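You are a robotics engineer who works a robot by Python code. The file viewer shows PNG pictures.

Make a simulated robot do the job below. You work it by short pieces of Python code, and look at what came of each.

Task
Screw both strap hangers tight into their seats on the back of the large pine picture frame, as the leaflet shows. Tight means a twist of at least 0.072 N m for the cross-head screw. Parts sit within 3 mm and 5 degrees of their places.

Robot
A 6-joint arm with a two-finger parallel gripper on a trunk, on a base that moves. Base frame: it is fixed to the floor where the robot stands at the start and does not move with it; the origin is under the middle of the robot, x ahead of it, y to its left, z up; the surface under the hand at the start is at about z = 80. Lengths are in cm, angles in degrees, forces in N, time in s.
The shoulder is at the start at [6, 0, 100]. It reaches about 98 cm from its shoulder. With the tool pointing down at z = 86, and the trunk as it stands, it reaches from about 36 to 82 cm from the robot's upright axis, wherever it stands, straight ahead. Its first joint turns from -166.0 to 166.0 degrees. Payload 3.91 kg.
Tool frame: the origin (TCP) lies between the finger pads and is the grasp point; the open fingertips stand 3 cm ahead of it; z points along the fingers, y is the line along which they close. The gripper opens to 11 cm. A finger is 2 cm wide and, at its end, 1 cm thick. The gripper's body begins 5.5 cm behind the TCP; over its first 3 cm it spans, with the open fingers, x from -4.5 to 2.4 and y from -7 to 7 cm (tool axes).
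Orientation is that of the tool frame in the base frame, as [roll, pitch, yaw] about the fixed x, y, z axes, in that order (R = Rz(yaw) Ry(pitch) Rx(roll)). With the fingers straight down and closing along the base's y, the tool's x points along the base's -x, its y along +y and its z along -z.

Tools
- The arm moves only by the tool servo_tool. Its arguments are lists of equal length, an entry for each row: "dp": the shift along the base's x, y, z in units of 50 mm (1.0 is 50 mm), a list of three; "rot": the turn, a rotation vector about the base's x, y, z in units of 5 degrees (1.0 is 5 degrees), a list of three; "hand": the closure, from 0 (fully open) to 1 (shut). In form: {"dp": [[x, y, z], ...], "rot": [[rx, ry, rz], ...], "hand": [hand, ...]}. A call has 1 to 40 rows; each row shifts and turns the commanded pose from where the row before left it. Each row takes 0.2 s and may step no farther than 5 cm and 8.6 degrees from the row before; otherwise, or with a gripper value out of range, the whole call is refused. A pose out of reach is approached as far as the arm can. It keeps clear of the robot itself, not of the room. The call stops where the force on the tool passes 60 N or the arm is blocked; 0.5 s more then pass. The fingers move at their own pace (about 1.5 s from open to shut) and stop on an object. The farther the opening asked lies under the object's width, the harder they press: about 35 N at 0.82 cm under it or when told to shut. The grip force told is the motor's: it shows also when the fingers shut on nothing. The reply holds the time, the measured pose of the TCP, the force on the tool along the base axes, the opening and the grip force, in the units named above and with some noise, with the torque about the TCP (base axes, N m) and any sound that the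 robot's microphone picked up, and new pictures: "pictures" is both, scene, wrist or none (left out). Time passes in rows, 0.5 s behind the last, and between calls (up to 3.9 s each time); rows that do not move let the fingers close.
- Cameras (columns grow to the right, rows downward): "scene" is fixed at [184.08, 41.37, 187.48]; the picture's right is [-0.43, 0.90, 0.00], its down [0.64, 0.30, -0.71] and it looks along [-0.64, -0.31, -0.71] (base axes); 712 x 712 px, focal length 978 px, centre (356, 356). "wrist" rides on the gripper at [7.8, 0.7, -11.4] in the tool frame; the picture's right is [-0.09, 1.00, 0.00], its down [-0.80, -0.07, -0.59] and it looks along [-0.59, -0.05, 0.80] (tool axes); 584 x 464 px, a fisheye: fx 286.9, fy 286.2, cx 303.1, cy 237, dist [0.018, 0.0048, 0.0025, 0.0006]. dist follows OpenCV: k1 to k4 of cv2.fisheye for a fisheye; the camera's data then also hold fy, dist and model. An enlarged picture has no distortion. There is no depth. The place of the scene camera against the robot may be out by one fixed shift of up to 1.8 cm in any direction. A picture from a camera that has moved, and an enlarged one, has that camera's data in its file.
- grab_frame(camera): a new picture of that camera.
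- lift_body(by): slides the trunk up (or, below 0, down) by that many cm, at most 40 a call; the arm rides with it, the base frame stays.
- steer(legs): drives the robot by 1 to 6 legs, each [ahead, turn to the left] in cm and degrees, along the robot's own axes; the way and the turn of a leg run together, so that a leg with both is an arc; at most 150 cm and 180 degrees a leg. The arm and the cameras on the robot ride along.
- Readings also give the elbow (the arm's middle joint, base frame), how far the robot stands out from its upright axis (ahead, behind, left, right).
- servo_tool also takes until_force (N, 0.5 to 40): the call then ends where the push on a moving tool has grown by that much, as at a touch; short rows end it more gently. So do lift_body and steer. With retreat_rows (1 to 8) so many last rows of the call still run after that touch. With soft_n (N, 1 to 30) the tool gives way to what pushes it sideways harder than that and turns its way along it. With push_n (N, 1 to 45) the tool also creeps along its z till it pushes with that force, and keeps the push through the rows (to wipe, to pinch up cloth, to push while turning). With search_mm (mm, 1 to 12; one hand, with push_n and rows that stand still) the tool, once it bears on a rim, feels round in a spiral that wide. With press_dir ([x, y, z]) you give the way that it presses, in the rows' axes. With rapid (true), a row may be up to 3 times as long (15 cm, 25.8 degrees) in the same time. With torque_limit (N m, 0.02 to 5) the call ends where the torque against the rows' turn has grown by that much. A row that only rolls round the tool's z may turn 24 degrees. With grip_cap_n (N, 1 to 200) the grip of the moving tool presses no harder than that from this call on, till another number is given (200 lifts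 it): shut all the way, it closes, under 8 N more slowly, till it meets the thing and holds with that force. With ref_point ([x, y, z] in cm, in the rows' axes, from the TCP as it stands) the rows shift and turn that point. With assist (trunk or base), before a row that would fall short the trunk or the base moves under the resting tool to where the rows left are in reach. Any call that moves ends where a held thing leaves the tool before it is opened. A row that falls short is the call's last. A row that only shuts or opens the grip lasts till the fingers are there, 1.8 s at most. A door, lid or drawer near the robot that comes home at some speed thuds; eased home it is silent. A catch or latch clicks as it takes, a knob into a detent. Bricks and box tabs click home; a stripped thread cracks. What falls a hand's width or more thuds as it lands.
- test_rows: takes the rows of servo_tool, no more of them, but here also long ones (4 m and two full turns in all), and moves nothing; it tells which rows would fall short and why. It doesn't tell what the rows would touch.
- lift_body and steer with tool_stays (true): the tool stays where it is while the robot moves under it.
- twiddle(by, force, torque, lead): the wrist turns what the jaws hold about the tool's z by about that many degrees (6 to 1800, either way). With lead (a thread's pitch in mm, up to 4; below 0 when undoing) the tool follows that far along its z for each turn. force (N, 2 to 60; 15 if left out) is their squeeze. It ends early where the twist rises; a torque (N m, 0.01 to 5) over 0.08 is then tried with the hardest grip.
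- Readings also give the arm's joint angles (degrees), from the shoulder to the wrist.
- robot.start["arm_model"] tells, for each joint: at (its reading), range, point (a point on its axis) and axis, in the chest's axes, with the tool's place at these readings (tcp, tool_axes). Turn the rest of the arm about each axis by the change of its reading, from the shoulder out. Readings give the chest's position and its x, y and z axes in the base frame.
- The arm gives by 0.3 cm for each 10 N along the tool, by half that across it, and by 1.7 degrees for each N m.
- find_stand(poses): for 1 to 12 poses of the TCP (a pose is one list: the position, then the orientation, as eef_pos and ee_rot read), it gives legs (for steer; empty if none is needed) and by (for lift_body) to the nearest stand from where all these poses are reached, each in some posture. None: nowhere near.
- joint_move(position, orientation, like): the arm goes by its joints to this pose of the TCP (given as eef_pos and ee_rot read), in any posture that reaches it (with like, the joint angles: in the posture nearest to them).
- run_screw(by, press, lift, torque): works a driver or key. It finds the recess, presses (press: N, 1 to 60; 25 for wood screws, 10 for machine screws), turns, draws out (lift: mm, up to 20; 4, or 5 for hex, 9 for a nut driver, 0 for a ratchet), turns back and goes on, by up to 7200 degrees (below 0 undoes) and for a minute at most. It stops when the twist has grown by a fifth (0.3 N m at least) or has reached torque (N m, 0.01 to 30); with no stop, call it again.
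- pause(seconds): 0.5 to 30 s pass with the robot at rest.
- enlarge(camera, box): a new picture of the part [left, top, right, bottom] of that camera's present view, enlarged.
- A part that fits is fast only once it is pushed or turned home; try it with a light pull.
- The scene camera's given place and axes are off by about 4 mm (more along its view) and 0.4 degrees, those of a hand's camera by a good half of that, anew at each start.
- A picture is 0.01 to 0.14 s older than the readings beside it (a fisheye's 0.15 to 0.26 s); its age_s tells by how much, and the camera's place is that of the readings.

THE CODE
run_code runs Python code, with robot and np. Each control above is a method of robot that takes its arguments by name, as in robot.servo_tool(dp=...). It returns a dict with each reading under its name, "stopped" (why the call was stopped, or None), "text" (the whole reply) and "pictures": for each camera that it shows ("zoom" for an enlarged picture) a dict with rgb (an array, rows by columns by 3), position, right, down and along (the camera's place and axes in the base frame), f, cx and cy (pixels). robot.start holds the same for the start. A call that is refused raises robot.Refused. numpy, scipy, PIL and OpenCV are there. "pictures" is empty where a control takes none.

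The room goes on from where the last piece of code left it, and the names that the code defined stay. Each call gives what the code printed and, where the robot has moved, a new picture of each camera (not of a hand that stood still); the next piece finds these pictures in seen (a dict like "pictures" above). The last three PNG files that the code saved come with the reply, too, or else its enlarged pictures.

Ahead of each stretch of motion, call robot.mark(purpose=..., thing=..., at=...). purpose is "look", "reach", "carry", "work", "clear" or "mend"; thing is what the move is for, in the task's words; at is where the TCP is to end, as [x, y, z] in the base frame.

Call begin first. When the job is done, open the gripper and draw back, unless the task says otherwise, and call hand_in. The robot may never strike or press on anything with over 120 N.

Request:
begin()

```text
The code runs in /workdir/runs/start0.
clock: 0.0
eef_pos: [50.32, 1.32, 101.77]
ee_rot: [180.0, 0.0, -179.9]
ft_force: [0.9, -0.2, 0.1]
ft_torque: [0.03, -0.03, -0.03]
grip_width: 11.0
grip_force: 0.0
joint angles: [-1.6, 10.3, 0.0, 111.7, 0.0, 58.1, 1.6]
elbow: [16.95, 0.34, 138.89]
trunk travel left (down, up): [-42.5, 18.5]
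robot x, y, heading: [-0.01, 0.33, 0.0]
stands out: [54.7, 26.0, 26.3, 26.3]
chest position: [-0.01, -0.06, 99.99]
chest axes: [[1.0, 0.0, -0.0001], [0.0, 1.0, 0.0], [0.0001, 0.0, 1.0]]
at 0 s; pictures: scene, wrist
```

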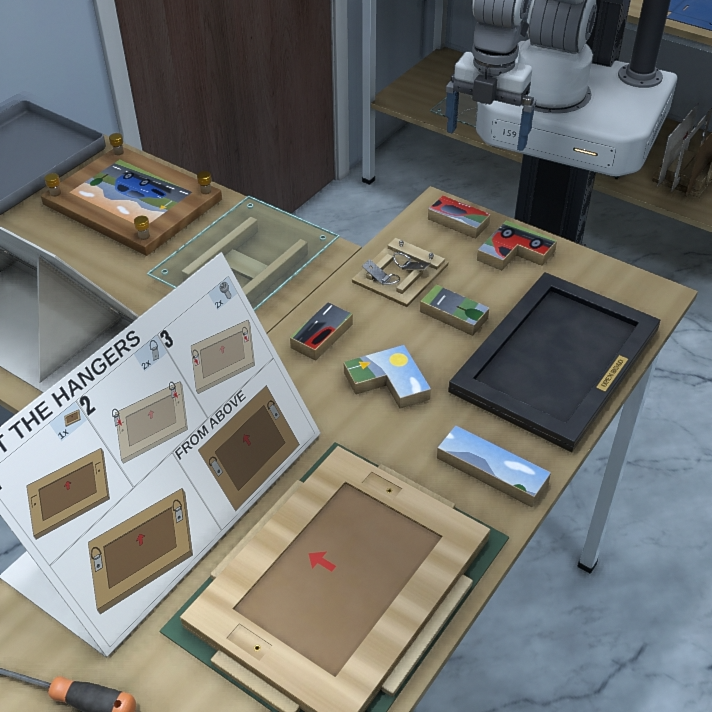

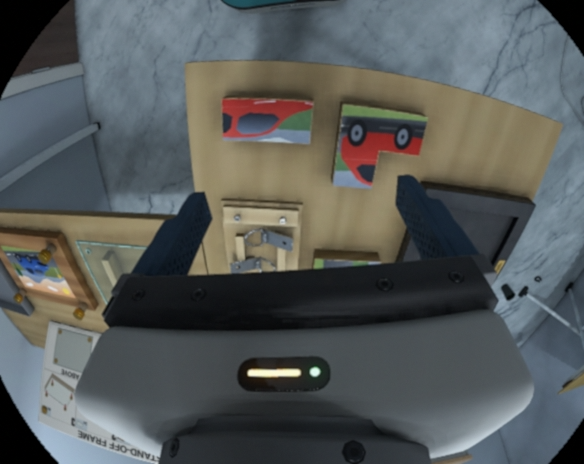

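```python
from PIL import Image
import cv2, json
print(robot.start.keys())
for k,v in robot.start.items():
    if k not in('pictures','text'): print(k,v)
for c,p in robot.start['pictures'].items():
    print(c,{k:v for k,v in p.items() if k!='rgb'})
def save(p,name):
    Image.fromarray(p['rgb']).save(name)
Z={}
def zoom(cam,box,name):
    r=robot.enlarge(camera=cam,box=box)
    p=r['pictures']['zoom']; Z[name]=p; save(p,name+'.png'); return p
p=zoom('scene',[0,240,340,660],'leaf')
print({k:v for k,v in p.items() if k!='rgb'}, p['rgb'].shape)
zoom('scene',[340,215,460,335],'tray')
zoom('scene',[150,420,520,712],'frame');
```

```text
dict_keys(['stopped', 'text', 'clock', 'eef_pos', 'ee_rot', 'ft_force', 'ft_torque', 'grip_width', 'grip_force', 'joint angles', 'elbow', 'trunk travel left (down, up)', 'robot x, y, heading', 'stands out', 'chest position', 'chest axes', 'pictures', 'arm_model'])
stopped None
clock 0.0
eef_pos [50.32, 1.32, 101.77]
ee_rot [180.0, 0.0, -179.9]
ft_force [0.9, -0.2, 0.1]
ft_torque [0.03, -0.03, -0.03]
grip_width 11.0
grip_force 0.0
joint angles [-1.6, 10.3, 0.0, 111.7, 0.0, 58.1, 1.6]
elbow [16.95, 0.34, 138.89]
trunk travel left (down, up) [-42.5, 18.5]
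robot x, y, heading [-0.01, 0.33, 0.0]
stands out [54.7, 26.0, 26.3, 26.3]
chest position [-0.01, -0.06, 99.99]
chest axes [[1.0, 0.0, -0.0001], [0.0, 1.0, 0.0], [0.0001, 0.0, 1.0]]
arm_model {'at': [-1.64, 10.28, 0.0, 111.66, 0.0, 58.06, 1.65], 'range': [[-164.0, 164.0], [-84.0, 118.0], [0.0, 0.0], [2.0, 147.0], [-164.0, 164.0], [-115.0, 115.0], [-172.0, 172.0]], 'point': [[5.99, 0.0, -15.98], [5.99, 0.0, 0.02], [8.13, 0.06, 11.82], [16.84, 0.31, 38.7], [28.88, 0.65, 35.64], [50.22, 1.27, 22.33], [50.22, 1.27, 15.33]], 'axis': [[0.0001, 0.0, -1.0], [-0.0287, 0.9996, 0.0], [0.0, 0.0, 0.0], [-0.0287, 0.9996, 0.0], [0.8483, 0.0244, -0.529], [-0.0287, 0.9996, 0.0], [0.0001, 0.0, -1.0]], 'slides': [False, False, False, False, False, False, False], 'tcp': [50.23, 1.27, 1.83], 'tool_axes': [[-1.0, 0.0, -0.0001], [0.0, 1.0, 0.0], [0.0001, 0.0, -1.0]]}
scene {'position': array([184.08,  41.37, 187.48]), 'right': array([-0.4315,  0.9021,  0.    ]), 'down': array([ 0.6361,  0.3043, -0.709 ]), 'along': array([-0.6396, -0.3059, -0.7052]), 'f': 978.1, 'cx': 356.0, 'cy': 356.0, 'age_s': 0.038}
wrist {'position': array([ 42.66,   1.87, 113.31]), 'right': array([ 8.780e-02,  9.961e-01, -5.000e-04]), 'down': array([ 0.801 , -0.0703,  0.5946]), 'along': array([ 0.5923, -0.0526, -0.804 ]), 'f': 286.9, 'cx': 303.1, 'cy': 237.0, 'fy': 286.2, 'dist': array([0.018 , 0.0048, 0.0025, 0.0006]), 'model': 'fisheye', 'age_s': 0.185}
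{'position': array([184.08,  41.37, 187.48]), 'right': array([-0.4315,  0.9021,  0.    ]), 'down': array([ 0.6361,  0.3043, -0.709 ]), 'along': array([-0.6396, -0.3059, -0.7052]), 'f': 1658.1, 'cx': 603.5, 'cy': 196.6, 'age_s': 0.038} (712, 712, 3)
at 0 s; pictures: leaf.png, tray.png, frame.png
```

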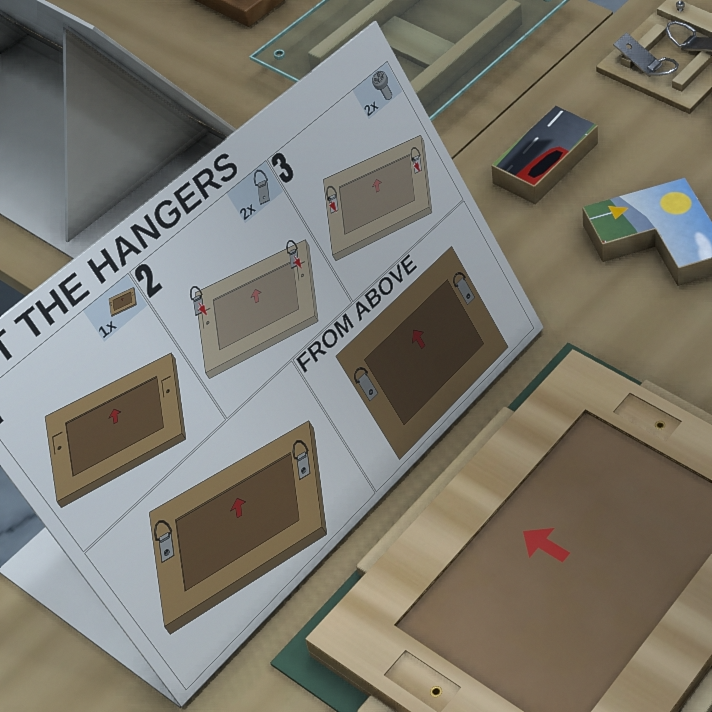

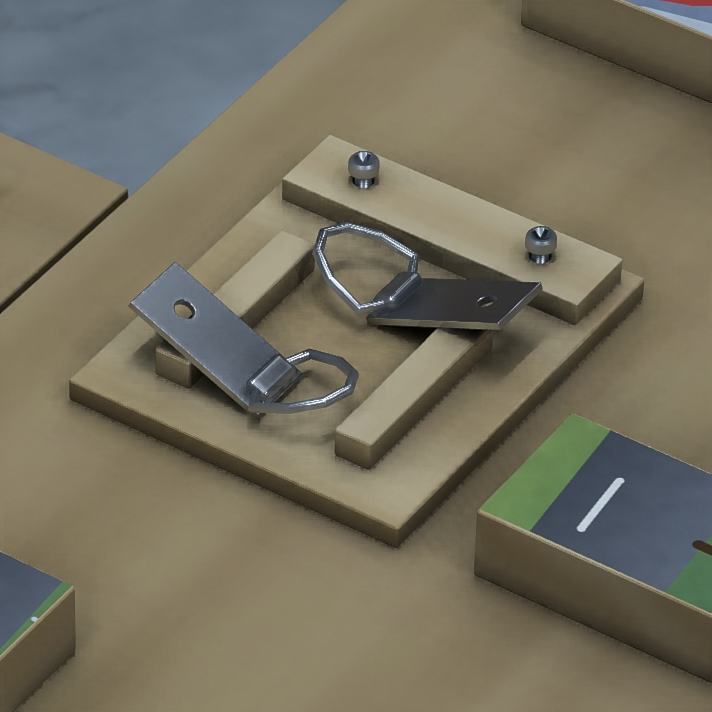

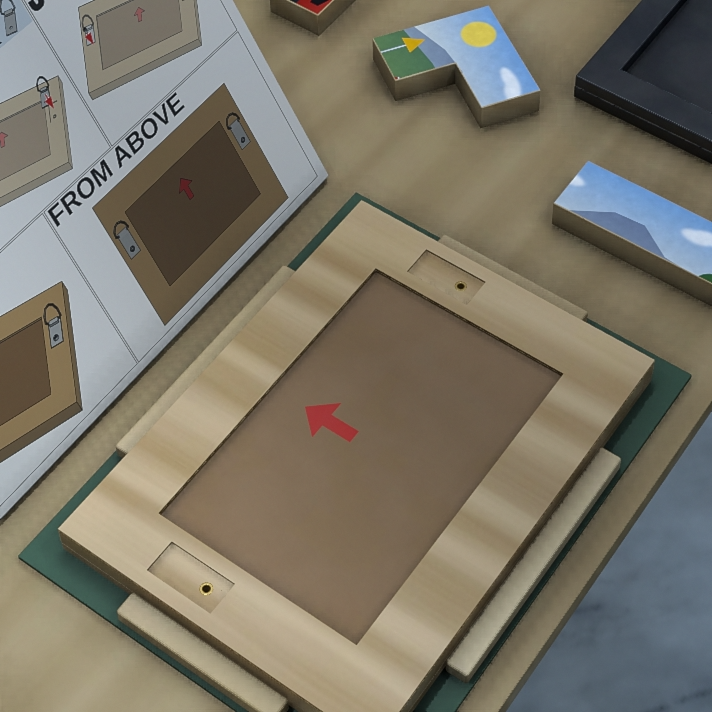

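```python
zoom('scene',[100,255,260,465],'leaf2')
zoom('scene',[70,380,320,630],'leaf3')
zoom('scene',[0,572,160,712],'drv');
```

```text
at 0 s; pictures: leaf2.png, leaf3.png, drv.png
```

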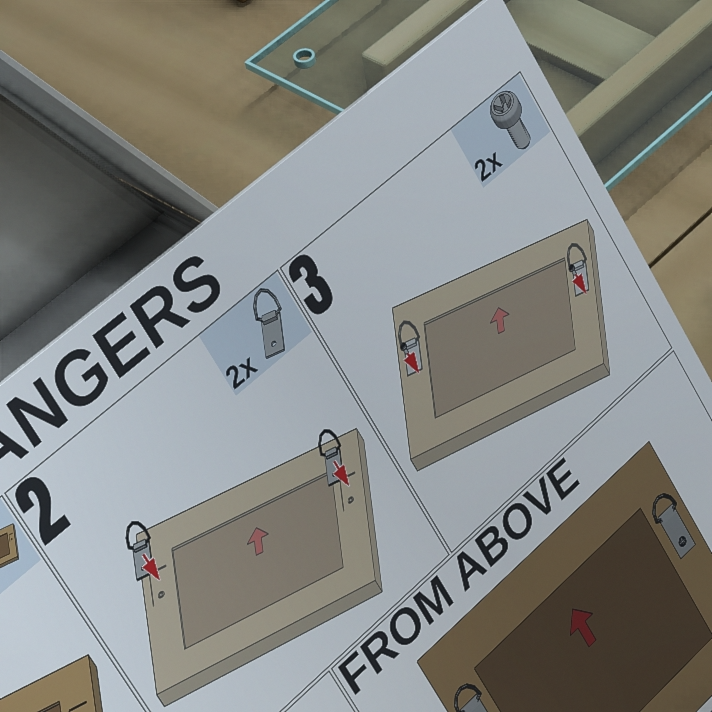

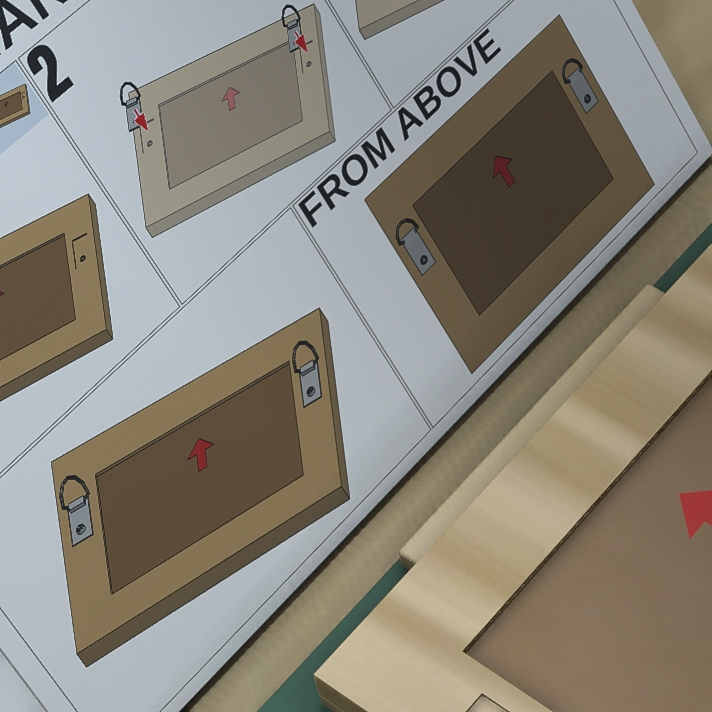

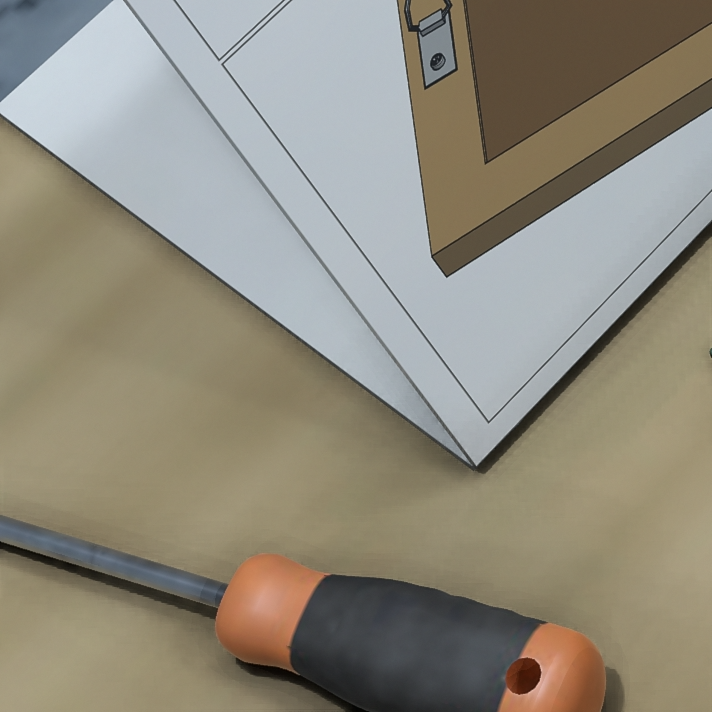

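```python
zoom('wrist',[200,180,330,290],'wtray')
zoom('scene',[345,450,425,530],'seat1')
zoom('scene',[210,600,290,680],'seat2');
```

```text
at 0 s; pictures: wtray.png, seat1.png, seat2.png
```

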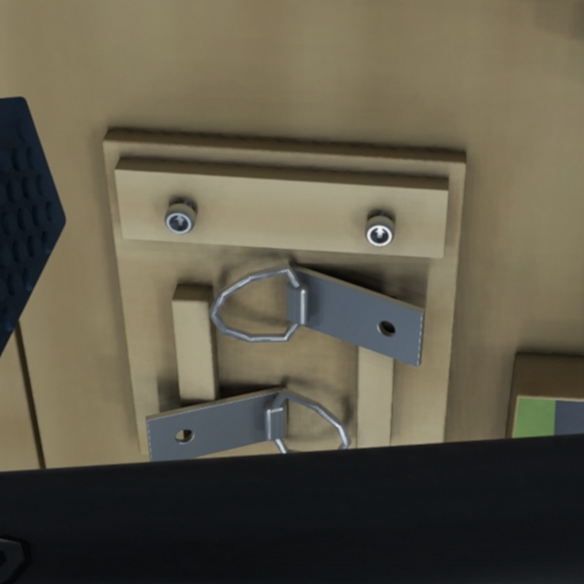

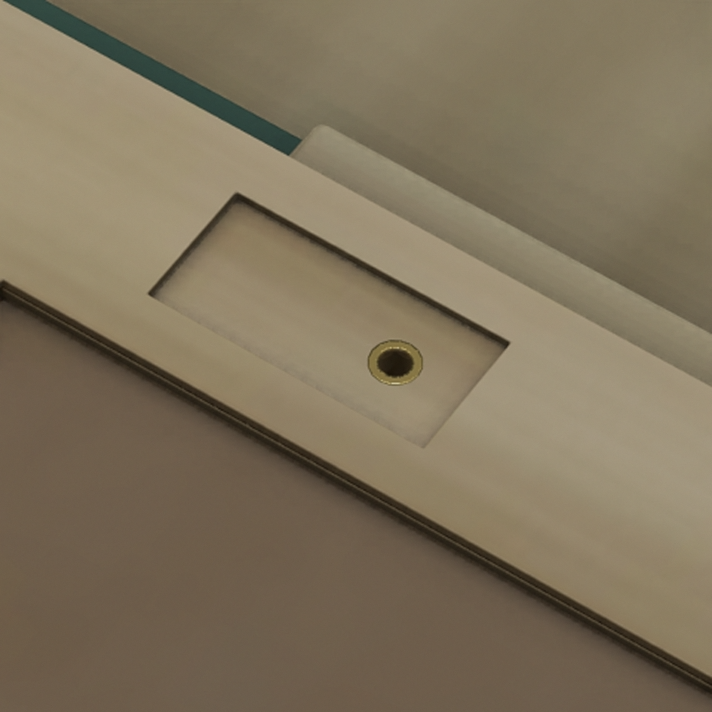

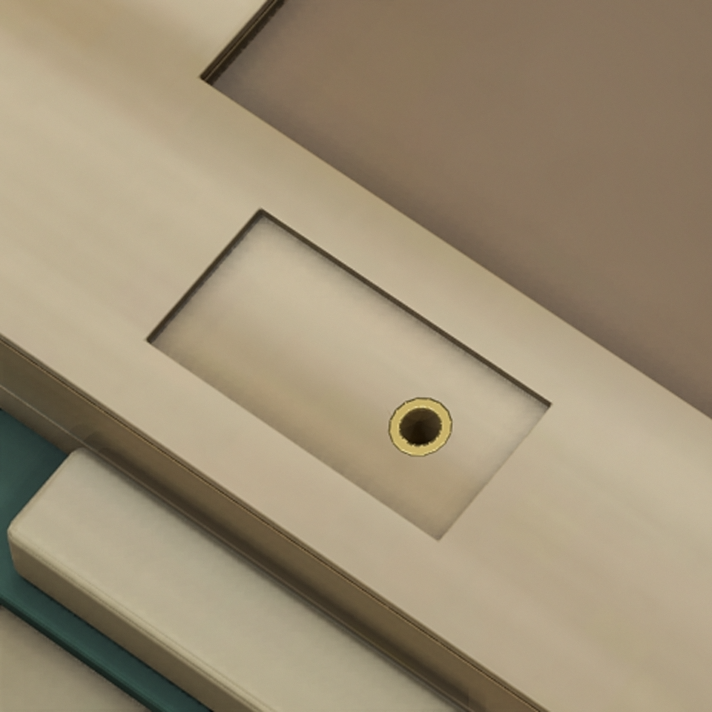

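```python
from scipy.spatial.transform import Rotation as Rot
np.set_printoptions(precision=3,suppress=True)
def ray(p,u,v):
    if p.get('model')=='fisheye':
        K=np.array([[p['f'],0,p['cx']],[0,p['fy'],p['cy']],[0,0,1]])
        xy=cv2.fisheye.undistortPoints(np.array([[[u,v]]],float),K,np.array(p['dist']))[0,0]
    else:
        xy=((u-p['cx'])/p['f'],(v-p['cy'])/p.get('fy',p['f']))
    d=xy[0]*np.array(p['right'])+xy[1]*np.array(p['down'])+np.array(p['along'])
    return np.array(p['position'],float),d/np.linalg.norm(d)
def onz(p,u,v,z):
    o,d=ray(p,u,v); return o+d*(z-o[2])/d[2]
def proj(p,X):
    X=np.array(X,float)-p['position']; c=np.array([X@p['right'],X@p['down'],X@p['along']])
    if p.get('model')=='fisheye':
        r=np.hypot(c[0],c[1]); th=np.arctan2(r,c[2]); k=p['dist']
        td=th*(1+k[0]*th**2+k[1]*th**4+k[2]*th**6+k[3]*th**8)
        return np.array([p['cx']+p['f']*td*c[0]/r,p['cy']+p['fy']*td*c[1]/r])
    return np.array([p['cx']+p['f']*c[0]/c[2],p['cy']+p.get('fy',p['f'])*c[1]/c[2]])
def tri(obs):
    A=np.zeros((3,3));b=np.zeros(3);L=[]
    for p,u,v in obs:
        o,d=ray(p,u,v);M=np.eye(3)-np.outer(d,d);A+=M;b+=M@o;L.append((o,M))
    X=np.linalg.solve(A,b); return X,[round(float(np.linalg.norm(M@(X-o))),3) for o,M in L]
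S0=robot.start['pictures']['scene'];W0=robot.start['pictures']['wrist']
print({k:v for k,v in Z['wtray'].items() if k!='rgb'})
T=Z['tray'];W=Z['wtray']
for n,a,b in [('screwA',(363,160),(179,219)),('screwB',(541,236),(379,234)),('holeB',(486,302),(386,328)),('holeA',(184,309),(184,436)),('trayc1',(643,278),(466,163)),('blk',(331,136),(116,169)),('blk2',(621,260),(448,190)),('blk3',(577,306),(443,257)),('blk4',(283,178),(123,238))]:
    print(n,tri([(T,*a),(W,*b)]))
print('table corners',[onz(S0,*uv,80) for uv in [(431,186),(697,291),(415,711),(360,247),(0,400),(0,585)]])
print('wrist corners',[onz(W0,*uv,80) for uv in [(186,63),(562,124),(173,215)]])
for n,uv in [('fr',(337,444)),('fr',(490,529)),('fr',(181,615)),('h1',(389,490)),('h2',(257,648))]:
    print(n,onz(S0,*uv,82))
for uv in [(60,688),(130,703),(0,672)]: print('drv',onz(S0,*uv,81.5))
for uv in [(320,436),(107,655),(0,577)]: print('leaf',onz(S0,*uv,80))
```

```text
{'position': array([ 42.66,   1.87, 113.31]), 'right': array([ 0.088,  0.996, -0.001]), 'down': array([ 0.801, -0.07 ,  0.595]), 'along': array([ 0.592, -0.053, -0.804]), 'f': 1229.7, 'cx': 466.8, 'cy': 301.2, 'age_s': 0.185}
screwA (array([61.262, -8.497, 83.178]), [0.314, 0.314])
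screwB (array([62.227, -2.645, 83.221]), [0.204, 0.204])
holeB (array([65.669, -2.885, 83.269]), [0.214, 0.214])
holeA (array([ 69.665, -10.272,  83.234]), [0.336, 0.336])
trayc1 (array([60.936,  0.046, 81.71 ]), [0.183, 0.183])
blk (array([ 59.83 , -10.14 ,  82.488]), [0.297, 0.297])
blk2 (array([61.353, -0.518, 82.475]), [0.182, 0.182])
blk3 (array([63.738, -0.899, 82.423]), [0.177, 0.177])
blk4 (array([ 62.219, -10.578,  82.471]), [0.322, 0.322])
table corners [array([ 39.428, -12.117,  80.   ]), array([48.145, 39.472, 80.   ]), array([135.533,  25.621,  80.   ]), array([ 61.828, -16.323,  80.   ]), array([117.89 , -49.116,  80.   ]), array([142.921, -28.087,  80.   ])]
wrist corners [array([ 41.607, -11.344,  80.   ]), array([49.823, 39.585, 80.   ]), array([ 61.55 , -18.874,  80.   ])]
fr [105.348   0.762  82.   ]
fr [109.636  25.053  82.   ]
fr [137.543  -4.312  82.   ]
h1 [109.537  10.636  82.   ]
h2 [137.369   6.125  82.   ]
drv [151.239 -11.92   81.5  ]
drv [149.272  -3.646  81.5  ]
drv [152.654 -19.424  81.5  ]
leaf [103.569  -2.881  80.   ]
leaf [144.991 -10.22   80.   ]
leaf [141.999 -28.861  80.   ]
at 0 s; pictures: none, as the robot has not moved
```

```python
zoom('wrist',[430,140,584,420],'wr')
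zoom('wrist',[380,0,584,200],'wr2')
zoom('scene',[412,0,712,300],'sr');
for uv in [(588,568),(711,711),(711,400),(711,250),(368,182)]: print(uv,onz(S0,*uv,0))
for uv in [(525,292),(570,288),(583,330),(540,280),(508,292),(575,385),(583,250),(560,100),(500,30)]: print(uv,onz(W0,*uv,0),onz(W0,*uv,75))
```

```text
(588, 568) [52.219 35.701  0.   ]
(711, 711) [73.964 67.073  0.   ]
(711, 400) [-11.158  50.324   0.   ]
(711, 250) [-74.048  37.95    0.   ]
(368, 182) [-61.347 -71.611   0.   ]
(525, 292) [192.019 155.965   0.   ] [93.158 53.969 75.   ]
(570, 288) [199.735 215.464   0.   ] [95.767 74.086 75.   ]
(583, 330) [290.879 310.61    0.   ] [126.583 106.255  75.   ]
(540, 280) [181.104 165.975   0.   ] [89.468 57.354 75.   ]
(508, 292) [188.178 136.986   0.   ] [91.86  47.552 75.   ]
(575, 385) [551.503 516.228   0.   ] [214.699 175.774  75.   ]
(583, 250) [156.452 201.502   0.   ] [81.133 69.365 75.   ]
(560, 100) [ 55.028 124.876   0.   ] [46.841 43.458 75.   ]
(500, 30) [29.003 83.048 -0.   ] [38.042 29.316 75.   ]
at 0 s; pictures: wr.png, wr2.png, sr.png
```

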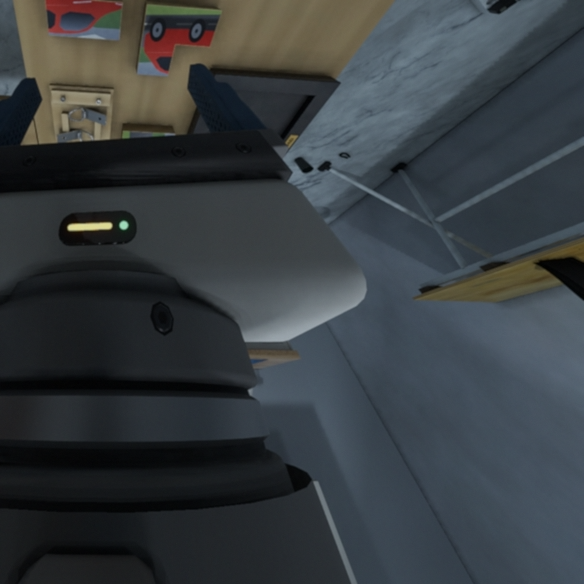

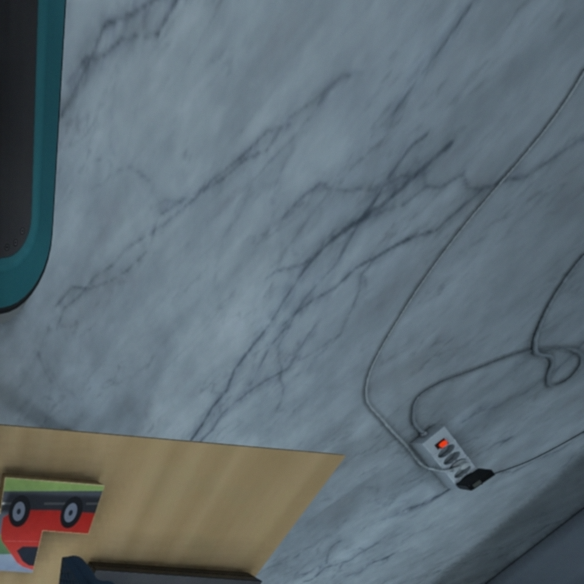

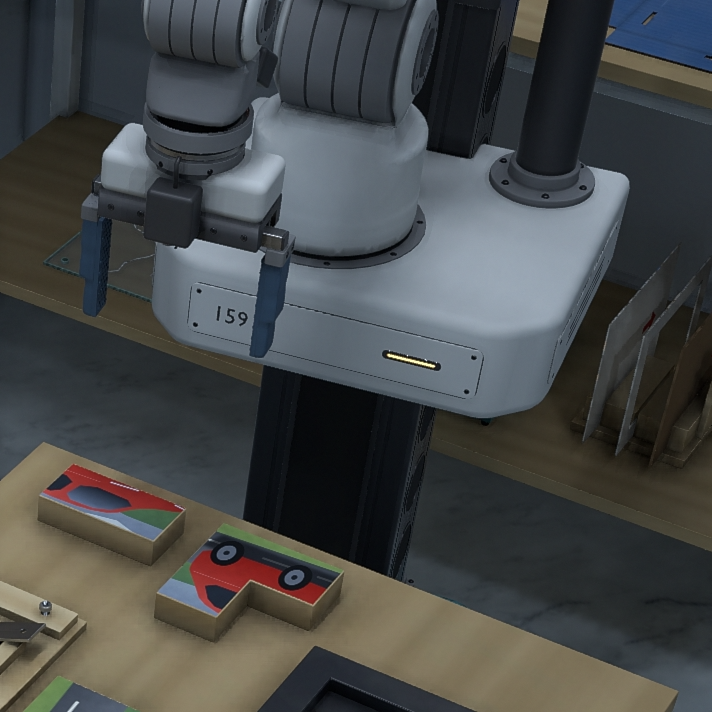

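```python
p=zoom('scene',[430,50,550,170],'sg')
tcp=np.array([50.27,1.29,101.8])
for sy in(-1,1):
    for dx in (-1,1):
        for w in (5.5,6.5):
            X=tcp+[dx,sy*w,-3]; print(X,proj(p,X),proj(W0,X))
zoom('wrist',[150,160,250,260],'wf1');zoom('wrist',[370,150,470,250],'wf2');
```

```text
[49.27 -4.21 98.8 ] [169.145 504.842] [208.765 187.   ]
[49.27 -5.21 98.8 ] [135.887 496.468] [193.286 188.956]
[51.27 -4.21 98.8 ] [142.939 540.191] [216.911 215.825]
[51.27 -5.21 98.8 ] [109.468 531.685] [202.109 217.244]
[49.27  6.79 98.8 ] [543.405 599.075] [400.428 171.92 ]
[49.27  7.79 98.8 ] [578.214 607.84 ] [416.821 171.41 ]
[51.27  6.79 98.8 ] [519.67 635.94] [397.698 202.397]
[51.27  7.79 98.8 ] [554.715 644.847] [413.234 201.58 ]
at 0 s; pictures: sg.png, wf1.png, wf2.png
```

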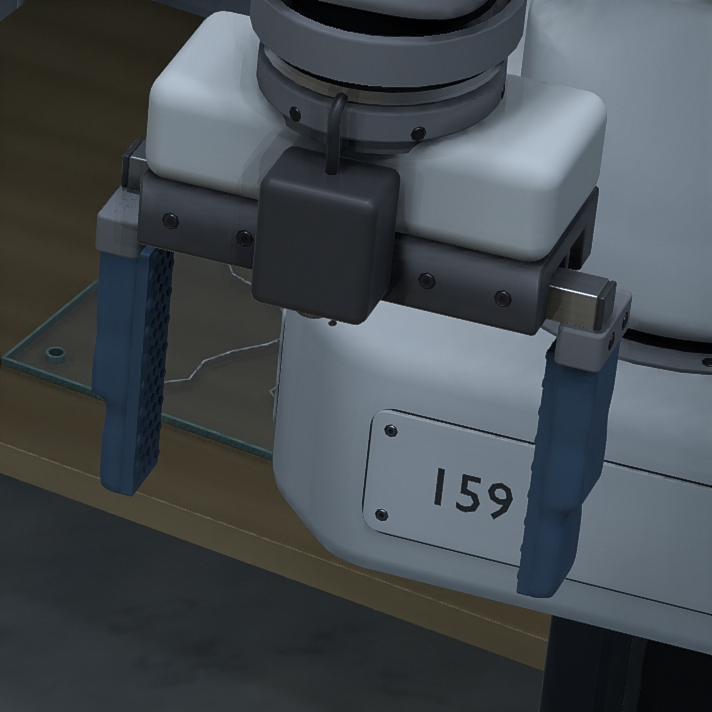

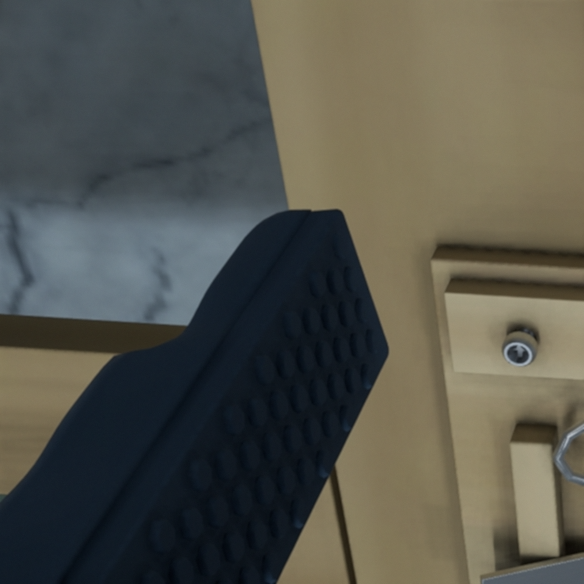

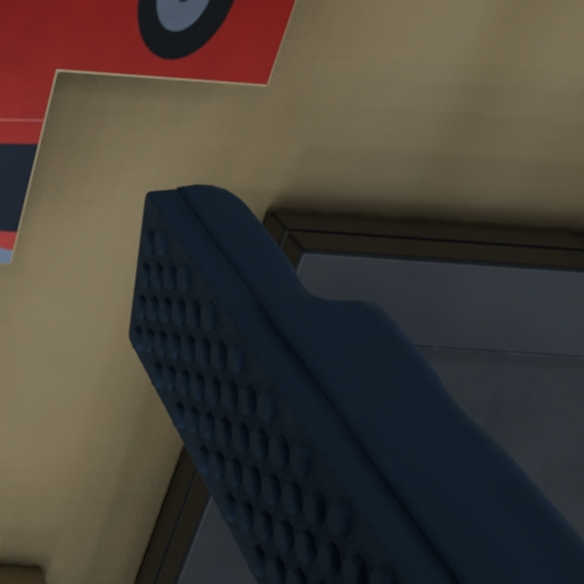

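```python
def Rm(rpy): return Rot.from_euler('xyz',rpy,degrees=True).as_matrix()
R0=Rm(robot.start['ee_rot']); t0=np.array(robot.start['eef_pos'])
print('cam in tool',R0.T@(W0['position']-t0), R0.T@W0['right'],R0.T@W0['down'],R0.T@W0['along'])
for n,uv in [('wf1',(342,210)),('wf1',(388,352)),('wf2',(148,192)),('wf2',(130,338))]:
    for zz in (98.77,98.9,99.0):
        X=onz(Z[n],*uv,zz); print(n,uv,R0.T@(X-t0))
# scene
for uv in [(133,495),(158,462),(518,593),(103,488),(552,598)]:
    print(uv,onz(Z['sg'],*uv,98.8)-tcp)
```

```text
cam in tool [  7.659   0.563 -11.54 ] [-0.09   0.996  0.001] [-0.801 -0.072 -0.595] [-0.592 -0.054  0.804]
wf1 (342, 210) [ 0.774 -5.875  3.   ]
wf1 (342, 210) [ 0.836 -5.818  2.87 ]
wf1 (342, 210) [ 0.883 -5.773  2.77 ]
wf1 (388, 352) [-1.159 -5.896  3.   ]
wf1 (388, 352) [-1.08  -5.839  2.87 ]
wf1 (388, 352) [-1.02  -5.794  2.77 ]
wf2 (148, 192) [0.797 5.358 3.   ]
wf2 (148, 192) [0.859 5.315 2.87 ]
wf2 (148, 192) [0.906 5.282 2.77 ]
wf2 (130, 338) [-1.152  5.361  3.   ]
wf2 (130, 338) [-1.073  5.318  2.87 ]
wf2 (130, 338) [-1.012  5.285  2.77 ]
(133, 495) [-1.019 -6.589 -3.   ]
(158, 462) [-2.925 -6.584 -3.   ]
(518, 593) [-0.968  4.784 -3.   ]
(103, 488) [-0.992 -7.484 -3.   ]
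(552, 598) [-1.135  5.707 -3.   ]
at 0 s; pictures: none, as the robot has not moved
```

```python
for i in range(4):
    r=robot.grab_frame(camera='wrist'); p=r['pictures']['wrist']
    print(r.get('eef_pos'),r.get('ee_rot'),p['position'],p['along'],r.get('ft_force'),r.get('ft_torque'),r.get('clock'))
print(r.keys(), r['text'])
zoom('scene',[355,245,415,305],'hA')
zoom('scene',[380,230,440,290],'hB')
zoom('wrist',[222,215,302,280],'whAB');
```

```text
None None [ 42.66   1.87 113.31] [ 0.592 -0.053 -0.804] None None None
None None [ 42.66   1.87 113.31] [ 0.592 -0.053 -0.804] None None None
None None [ 42.66   1.87 113.31] [ 0.592 -0.053 -0.804] None None None
None None [ 42.66   1.87 113.31] [ 0.592 -0.053 -0.804] None None None
dict_keys(['stopped', 'text', 'taken', 'pictures']) taken
at 0 s; pictures: hA.png, hB.png, whAB.png
```

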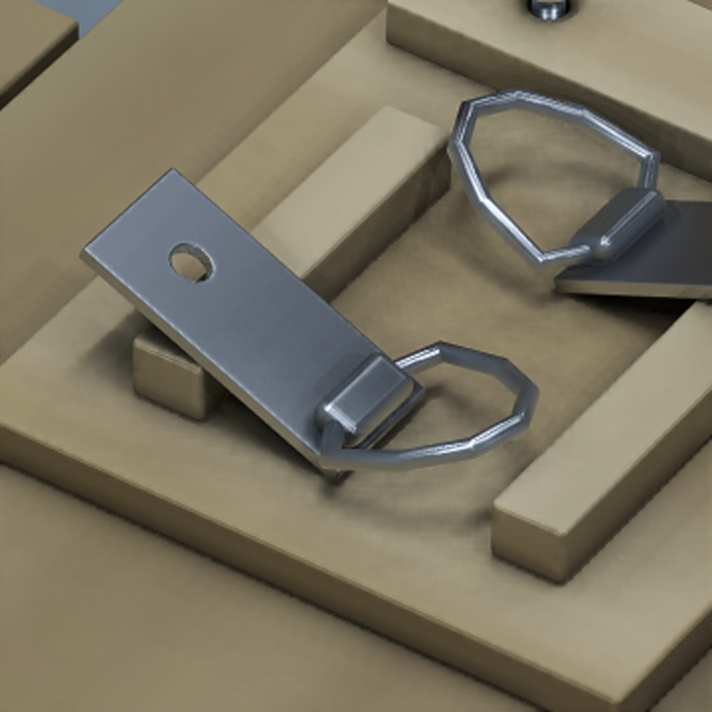

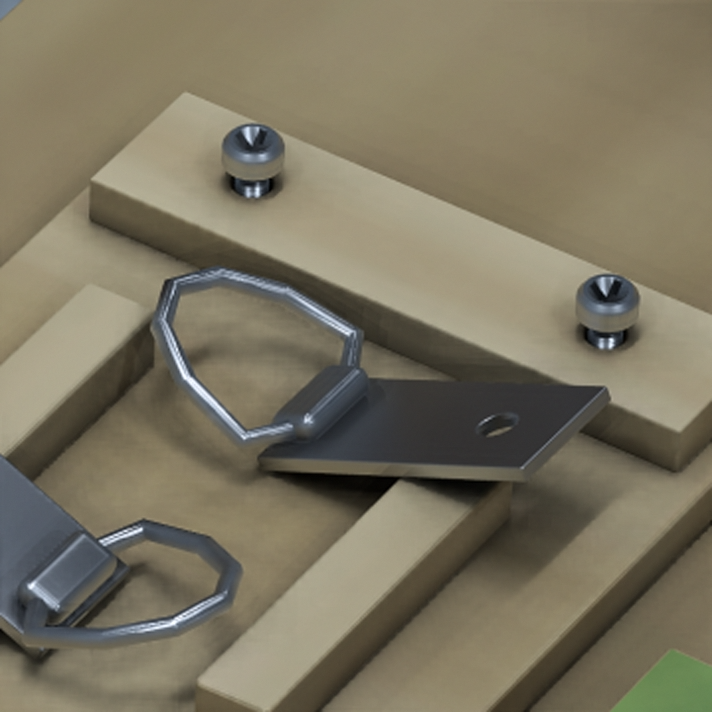

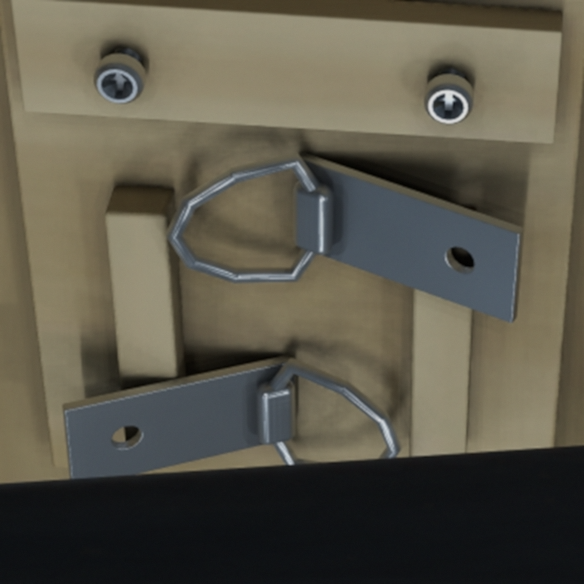

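```python
from scipy.optimize import least_squares
def corr(p,dt,dr):
    q=dict(p); Q=Rot.from_rotvec(np.radians(dr)).as_matrix()
    q['position']=np.array(p['position'])+dt
    for k in('right','down','along'): q[k]=Q@np.array(p[k])
    return q
hA,hB,wAB=Z['hA'],Z['hB'],Z['whAB']
pairs={
'scrA':((hB,253,136),(wAB,119,85)),'scrB':((hB,608,287),(wAB,448,104)),
'holeB':((hB,497,424),(wAB,459,260)),'holeA':((hA,191,262),(wAB,127,437)),
'B_e1':((hB,606,387),(wAB,520,234)),'B_e2':((hB,523,468),(wAB,514,321)),
'A_e1':((hA,173,168),(wAB,65,410)),'A_r1':((hA,425,386),(wAB,291,362)),
'blk1':((hB,186,92),(W,116,169)),'blk3':((hB,680,432),(wAB,554,142)),'blk4':((hB,91,181),(wAB,24,110)),'blk2':((T,621,260),(W,448,190)),
'tr1':((T,643,278),(W,466,163)),'rail':((hA,386,106),(wAB,106,213)),
'ringB':((hB,157,320),(wAB,173,238)),
'tabL':((S0,697,291),(W0,562,124)),'tabR':((S0,431,186),(W0,186,63)),
}
tips=[((133,495),(1,-5.55)),((158,462),(-1,-5.55)),((518,593),(1,5.55))]
wt=[('wf1',(342,210),(-.96,-5.55)),('wf1',(388,352),(.96,-5.55)),('wf2',(148,192),(-.96,5.55)),('wf2',(130,338),(.96,5.55))]
def res(x):
    r=list(x[:3]/1.1)+list(x[3:6]/0.3)+list(x[6:9]/0.18)+list(x[9:12]/0.2)
    for n,(a,b) in pairs.items():
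        o1,d1=ray(corr(a[0],x[:3],x[3:6]),*a[1:]);o2,d2=ray(corr(b[0],x[6:9],x[9:12]),*b[1:])
        nn=np.cross(d1,d2);r.append((o1-o2)@nn/np.linalg.norm(nn)/(0.2 if n.startswith('tab') else 0.04))
    for uv,(dx,dy) in tips: r+=list((proj(corr(Z['sg'],x[:3],x[3:6]),tcp+[dx,dy,-3])-uv)/3)
    for n,uv,(dx,dy) in wt: r+=list((proj(corr(Z[n],x[6:9],x[9:12]),tcp+[dx,dy,-2.95])-uv)/5)
    return np.array(r)
s=least_squares(res,np.zeros(12));x=s.x;print(x,res(x)[12:])
XS=x.copy()
sc=lambda p:corr(p,XS[:3],XS[3:6])
P={}
for n,(a,b) in pairs.items():
    P[n],e=tri([(sc(a[0]),*a[1:]),(corr(b[0],x[6:9],x[9:12]),*b[1:])]);print(n,P[n],e)
```

```text
[-0.143  0.227 -0.995  0.127 -0.088  0.027 -0.122  0.195 -0.095  0.062
  0.03  -0.056] [ 1.256  0.366 -0.444  0.85   0.287  0.821  0.18  -0.284  0.278 -0.3
 -0.68   0.056  0.662 -0.436 -2.039 -0.514 -0.115 -0.118  0.29   0.367
 -0.463 -1.206 -0.032  0.079 -0.36   0.447 -0.17   0.295  0.036  0.218
 -0.032]
scrA [61.602 -8.231 82.339] [0.025, 0.025]
scrB [62.542 -2.342 82.328] [0.007, 0.007]
holeB [66.078 -2.576 82.384] [0.009, 0.009]
holeA [70.051 -9.996 82.382] [0.017, 0.017]
B_e1 [65.211 -1.301 82.857] [0.006, 0.006]
B_e2 [67.317 -1.661 82.84 ] [0.016, 0.016]
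A_e1 [ 68.801 -10.875  82.844] [0.004, 0.004]
A_r1 [69.523 -6.634 80.967] [0.006, 0.006]
blk1 [60.086 -9.949 81.495] [0.006, 0.006]
blk3 [64.113 -0.559 81.492] [0.006, 0.006]
blk4 [ 62.523 -10.384  81.46 ] [0.014, 0.014]
blk2 [61.702 -0.195 81.47 ] [0.001, 0.001]
tr1 [61.274  0.376 80.691] [0.013, 0.013]
rail [64.89  -9.344 81.647] [0.009, 0.009]
ringB [65.438 -8.078 81.858] [0.041, 0.041]
tabL [49.699 39.861 79.956] [0.051, 0.051]
tabR [ 41.463 -10.997  80.152] [0.012, 0.012]
at 0 s; pictures: none, as the robot has not moved
```

```python
# plate A plane
a1,r1=P['A_e1'],P['A_r1']; la=(r1-a1)/np.linalg.norm(r1-a1); wa=np.cross(la,[0,0,1]);wa/=np.linalg.norm(wa); na=np.cross(wa,la)
def onplane(p,u,v,X,n):
    o,d=ray(p,u,v);return o+d*((X-o)@n)/(d@n)
print(la,wa,na)
for uv in [(173,168),(81,250),(425,386),(333,473),(191,262),(168,255),(214,272)]:
    X=onplane(sc(hA),*uv,a1,na);print(uv,X,(X-a1)@la,(X-a1)@wa)
for n,c in [('seat1',[(236,192),(511,343),(424,448),(148,294),(395,362)]),('seat2',[(261,208),(552,404),(441,541),(146,341),(420,427)])]:
    Q=[onz(sc(Z[n]),*uv,82.2) for uv in c];print(n,np.array(Q),[np.linalg.norm(Q[i]-Q[(i+1)%4]) for i in range(4)])
    d=Q[0]-Q[1];print(np.degrees(np.arctan2(d[1],d[0])))
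F=sc(Z['frame'])
print('frame corner', onz(F,58,528,82.2),onz(F,60,548,80.2))
Sx=sc(S0)
b1,b2,b3=[onz(Sx,*uv,80) for uv in [(320,436),(107,655),(0,577)]];print(b1,b2,b3)
ud=(b2-b1)/np.linalg.norm(b2-b1);print('leaf top',onplane(Sx,222,253,b1,ud))
for uv in [(60,688),(130,703),(0,672)]: print('drv',onz(Sx,*uv,81.5))
print([onz(Sx,*uv,80) for uv in [(697,291),(415,711)]])
```

```text
[ 0.154  0.904 -0.4  ] [ 0.986 -0.168  0.   ] [0.067 0.394 0.917]
(173, 168) [ 68.801 -10.878  82.846] -0.0035543481022928553 0.0005934637693131383
(81, 250) [ 70.988 -11.27   82.854] -0.024161711395192496 2.2222199941909833
(425, 386) [69.522 -6.629 80.965] 4.69888974396555 -0.001703211815816619
(333, 473) [71.773 -7.018 80.968] 4.692157615718272 2.282096668453663
(191, 262) [ 70.045 -10.014  82.383] 1.1533579706174129 1.0820089786453935
(168, 255) [ 70.175 -10.31   82.5  ] 0.8596807941497406 1.259483010077668
(214, 272) [69.961 -9.698 82.253] 1.4785109955830296 0.9456041284732887
seat1 [[108.739   8.065  82.2  ]
 [109.548  12.968  82.2  ]
 [111.874  12.586  82.2  ]
 [111.066   7.692  82.2  ]
 [110.619  11.552  82.2  ]] [np.float64(4.968882113845808), np.float64(2.357643023345611), np.float64(4.960075867050747), np.float64(2.3560623978854203)]
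-99.36446589802935
seat2 [[136.135   3.546  82.2  ]
 [136.953   8.421  82.2  ]
 [139.265   8.069  82.2  ]
 [138.47    3.17   82.2  ]
 [137.985   7.028  82.2  ]] [np.float64(4.943726657336149), np.float64(2.3382495608142104), np.float64(4.963308642338915), np.float64(2.364950074181538)]
-99.52107189482041
frame corner [138.385  -3.274  82.2  ] [138.641  -3.259  80.2  ]
[104.519  -1.955  80.   ] [145.459  -9.216  80.   ] [142.527 -27.626  80.   ]
leaf top [101.874 -16.867 106.166]
drv [151.641 -10.892  81.5  ]
drv [149.687  -2.716  81.5  ]
drv [153.048 -18.305  81.5  ]
[array([49.691, 39.894, 80.   ]), array([136.059,  26.223,  80.   ])]
at 0 s; pictures: none, as the robot has not moved
```

```python
def rpy(R): return Rot.from_matrix(R).as_euler('xyz',degrees=True)
def frame(x,z):
    z=np.array(z,float);z/=np.linalg.norm(z);x=np.array(x,float);x=x-z*(x@z);x/=np.linalg.norm(x);return np.column_stack([x,np.cross(z,x),z])
C={'p':np.array([50.27,1.29,101.8]),'R':Rm([180,0,180]),'h':0.0}
LAST=robot.start
def hw(w): return float(np.clip(1-w/11,0,1))
def plan(way,step=3.5,rstep=7.0,minrows=2,ease=True):
    # way: list of (p,R,h); smooth rows through the waypoints
    ps=[C['p']]+[np.array(w[0],float) for w in way]; Rs=[C['R']]+[w[1] for w in way]; hs=[C['h']]+[w[2] for w in way]
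    L=[max(np.linalg.norm(ps[i+1]-ps[i])/step,np.degrees(Rot.from_matrix(Rs[i+1]@Rs[i].T).magnitude())/rstep,1e-6) for i in range(len(way))]
    cum=np.r_[0,np.cumsum(L)]; n=max(minrows,int(np.ceil(cum[-1]+(2 if ease and cum[-1]>1.5 else 0))))
    w=np.ones(n)
    if ease and n>=4: w[[0,-1]]=0.3; w[[1,-2]]=0.7
    s=np.cumsum(w)/w.sum()*cum[-1]
    dp=[];rot=[];hand=[];pp,RR=C['p'],C['R']
    for t in s:
        i=min(np.searchsorted(cum,t-1e-9)-1,len(way)-1);i=max(i,0);f=min((t-cum[i])/L[i],1)
        p=ps[i]+f*(ps[i+1]-ps[i]);R=Rot.from_rotvec(f*Rot.from_matrix(Rs[i+1]@Rs[i].T).as_rotvec()).as_matrix()@Rs[i]
        dp.append(((p-pp)/5).tolist());rot.append((np.degrees(Rot.from_matrix(R@RR.T).as_rotvec())/5).tolist());hand.append(float(hs[i]+f*(hs[i+1]-hs[i])));pp,RR=p,R
    return dict(dp=dp,rot=rot,hand=hand)
def show(r):
    print('t',r.get('clock'),'stop',r.get('stopped'),'pos',r.get('eef_pos'),'rot',r.get('ee_rot'),'F',r.get('ft_force'),'T',r.get('ft_torque'),'w',r.get('grip_width'),'gf',r.get('grip_force'),'q',r.get('joint angles'))
def go(way,step=3.5,rstep=7.0,minrows=2,ease=True,still=0,**kw):
    global LAST
    rows=plan(way,step,rstep,minrows,ease)
    for i in range(still): rows['dp'].append([0,0,0]);rows['rot'].append([0,0,0]);rows['hand'].append(rows['hand'][-1])
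    r=robot.servo_tool(**rows,**kw);LAST=r;show(r)
    if r['stopped']: print(r['text']);C.update(p=np.array(r['eef_pos']),R=Rm(r['ee_rot']),h=way[-1][2])
    else: C.update(p=np.array(way[-1][0],float),R=way[-1][1],h=way[-1][2])
    print('  err',np.array(r['eef_pos'])-C['p'],np.degrees(Rot.from_matrix(Rm(r['ee_rot'])@C['R'].T).as_rotvec()))
    return r
RA=frame(-la,-na)
gA=a1+la*1.0+wa*1.11-na*0.28+na*3
pre=gA+na*3.0
print(gA,pre,rpy(RA))
way=[(pre+na*4,RA,hw(4.2)),(pre,RA,hw(4.2))]
print(robot.test_rows(**plan(way))['text'])
# stands for later
Rside=frame([np.cos(np.radians(80.6)),np.sin(np.radians(80.6)),0],[0,0,-1])
poses=[[110.6,11.5,85]+list(rpy(Rside)),[138,7,85]+list(rpy(Rside)),[61.6,-8.2,85]+list(rpy(Rside)),[150,-4,85]+list(rpy(Rside)),[66,-4,87]+list(rpy(frame([0.15,0.9,0.4],[0.067,0.394,-0.917])))]
print(robot.find_stand(poses=poses)['text'])
robot.mark(purpose='reach',thing='first strap hanger',at=gA.tolist())
r=go(way,pictures='both');print(r['text'])
```

```text
[70.232 -9.085 84.937] [70.433 -7.902 87.687] [-180.     -23.577  -99.661]
every row is in reach
legs: [[0.0, 26.6], [100.62, 0.0], [0.0, -41.6]]
by: 10.0
t 3.6 stop None pos [70.66, -7.99, 87.62] rot [179.9, -23.6, -99.7] F [0.2, -1.4, -0.5] T [-0.01, -0.03, -0.01] w 4.21 gf 0.2 q [-0.1, 49.3, 0.0, 73.3, -26.0, 64.2, -67.3]
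  err [ 0.227 -0.088 -0.067] [-0.007  0.094 -0.079]
clock: 3.6
eef_pos: [70.66, -7.99, 87.62]
ee_rot: [179.9, -23.6, -99.7]
ft_force: [0.2, -1.4, -0.5]
ft_torque: [-0.01, -0.03, -0.01]
grip_width: 4.21
grip_force: 0.2
joint angles: [-0.1, 49.3, 0.0, 73.3, -26.0, 64.2, -67.3]
elbow: [38.95, 0.15, 123.39]
joints allow a turn about the tool's z of: [240.0, -100.0]
trunk travel left (down, up): [-42.5, 18.5]
robot x, y, heading: [-0.01, 0.33, 0.0]
stands out: [77.2, 26.0, 26.3, 26.3]
chest position: [0.01, -0.06, 100.0]
chest axes: [[1.0, 0.0, -0.0003], [0.0, 1.0, 0.0], [0.0003, 0.0, 1.0]]
at 4 s; pictures: scene, wrist
```

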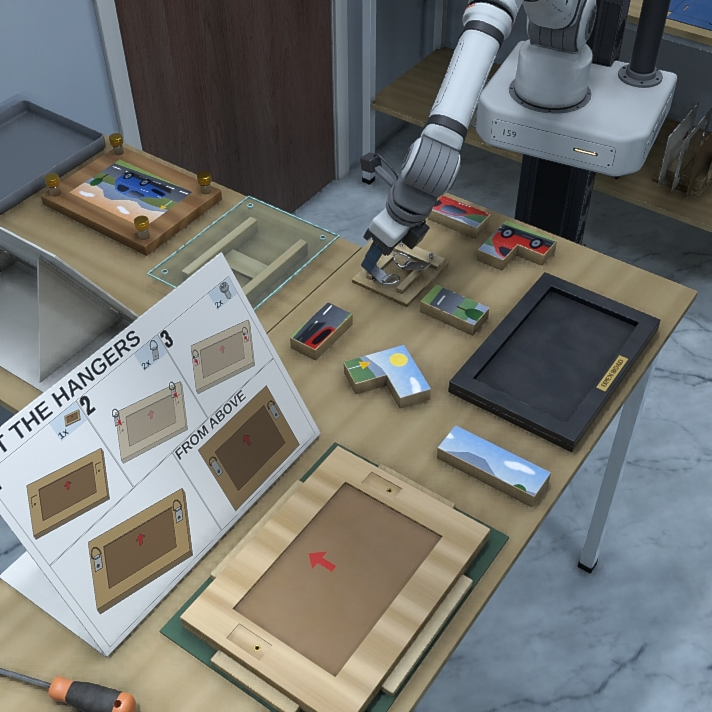

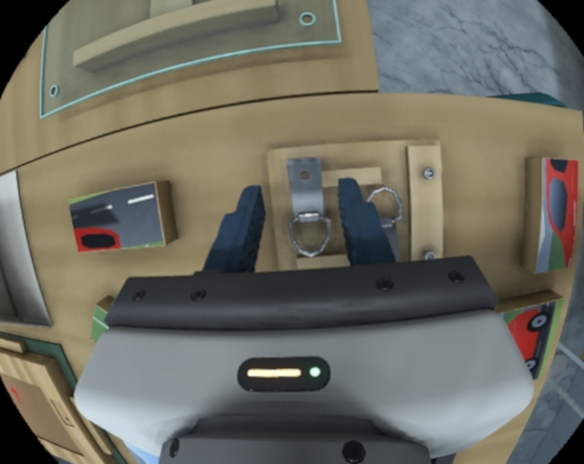

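```python
def camtool(r,p):
    R=Rm(r['ee_rot']);t=np.array(r['eef_pos']);return R.T@(p['position']-t),R.T@p['right'],R.T@p['along']
print(camtool(LAST,seen['wrist']),camtool(LAST,LAST['pictures']['wrist']))
AM=robot.start['arm_model']
def fk(r):
    T=np.eye(4)
    for i in range(7):
        a=np.array(AM['axis'][i]);pt=np.array(AM['point'][i]);Q=Rot.from_rotvec(a*np.radians(r['joint angles'][i]-AM['at'][i])).as_matrix()
        M=np.eye(4);M[:3,:3]=Q;M[:3,3]=pt-Q@pt;T=T@M
    return np.array(r['chest position'])+np.array(r['chest axes']).T@(T[:3,:3]@AM['tcp']+T[:3,3])
print('fk',fk(LAST))
# wrist camera correction in camera axes
Wc=np.column_stack([W0['right'],W0['down'],W0['along']])
WX=np.r_[Wc.T@XS[6:9],Wc.T@XS[9:12]]
def wc(p):
    M=np.column_stack([p['right'],p['down'],p['along']]);return corr(p,M@WX[:3],M@WX[3:])
p=zoom('wrist',[240,140,380,270],'w1')
for n in ['A_e1','A_r1','holeA']: print(n,proj(wc(p),P[n]))
p=zoom('scene',[345,225,425,305],'s1')
```

```text
(array([  7.75 ,   0.7  , -11.367]), array([-0.088,  0.996, -0.001]), array([-0.591, -0.052,  0.805])) (array([  7.75 ,   0.7  , -11.367]), array([-0.088,  0.996, -0.001]), array([-0.591, -0.052,  0.805]))
fk [70.581 -8.027 87.675]
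A_e1 [327.398 138.102]
A_r1 [341.766 385.533]
holeA [264.917 212.636]
at 4 s; pictures: w1.png, s1.png
```

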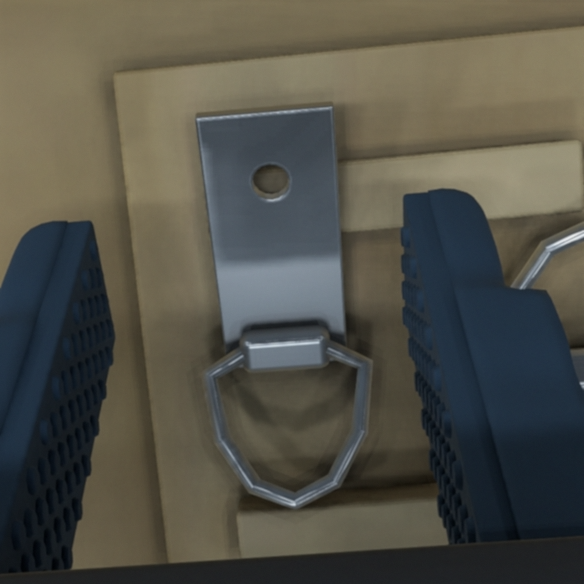

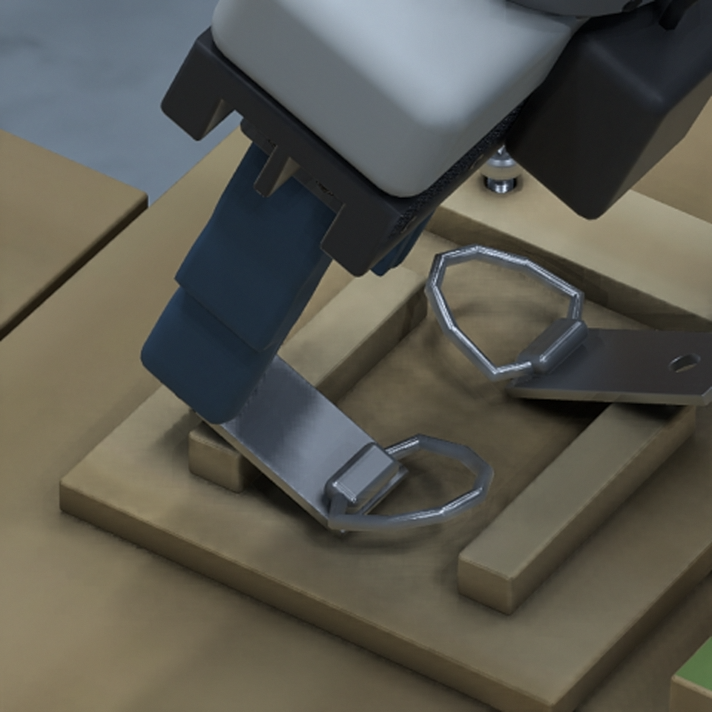

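```python
p=zoom('wrist',[380,130,480,270],'w1b')
W1=seen['wrist'];R1=LAST
for n in ['scrA','scrB','blk1','blk4']: print(n,proj(wc(p),P[n]))
```

```text
scrA [263.412 236.863]
scrB [259.845 551.731]
blk1 [312.843 122.168]
blk4 [174.885 133.404]
at 4 s; pictures: w1b.png
```

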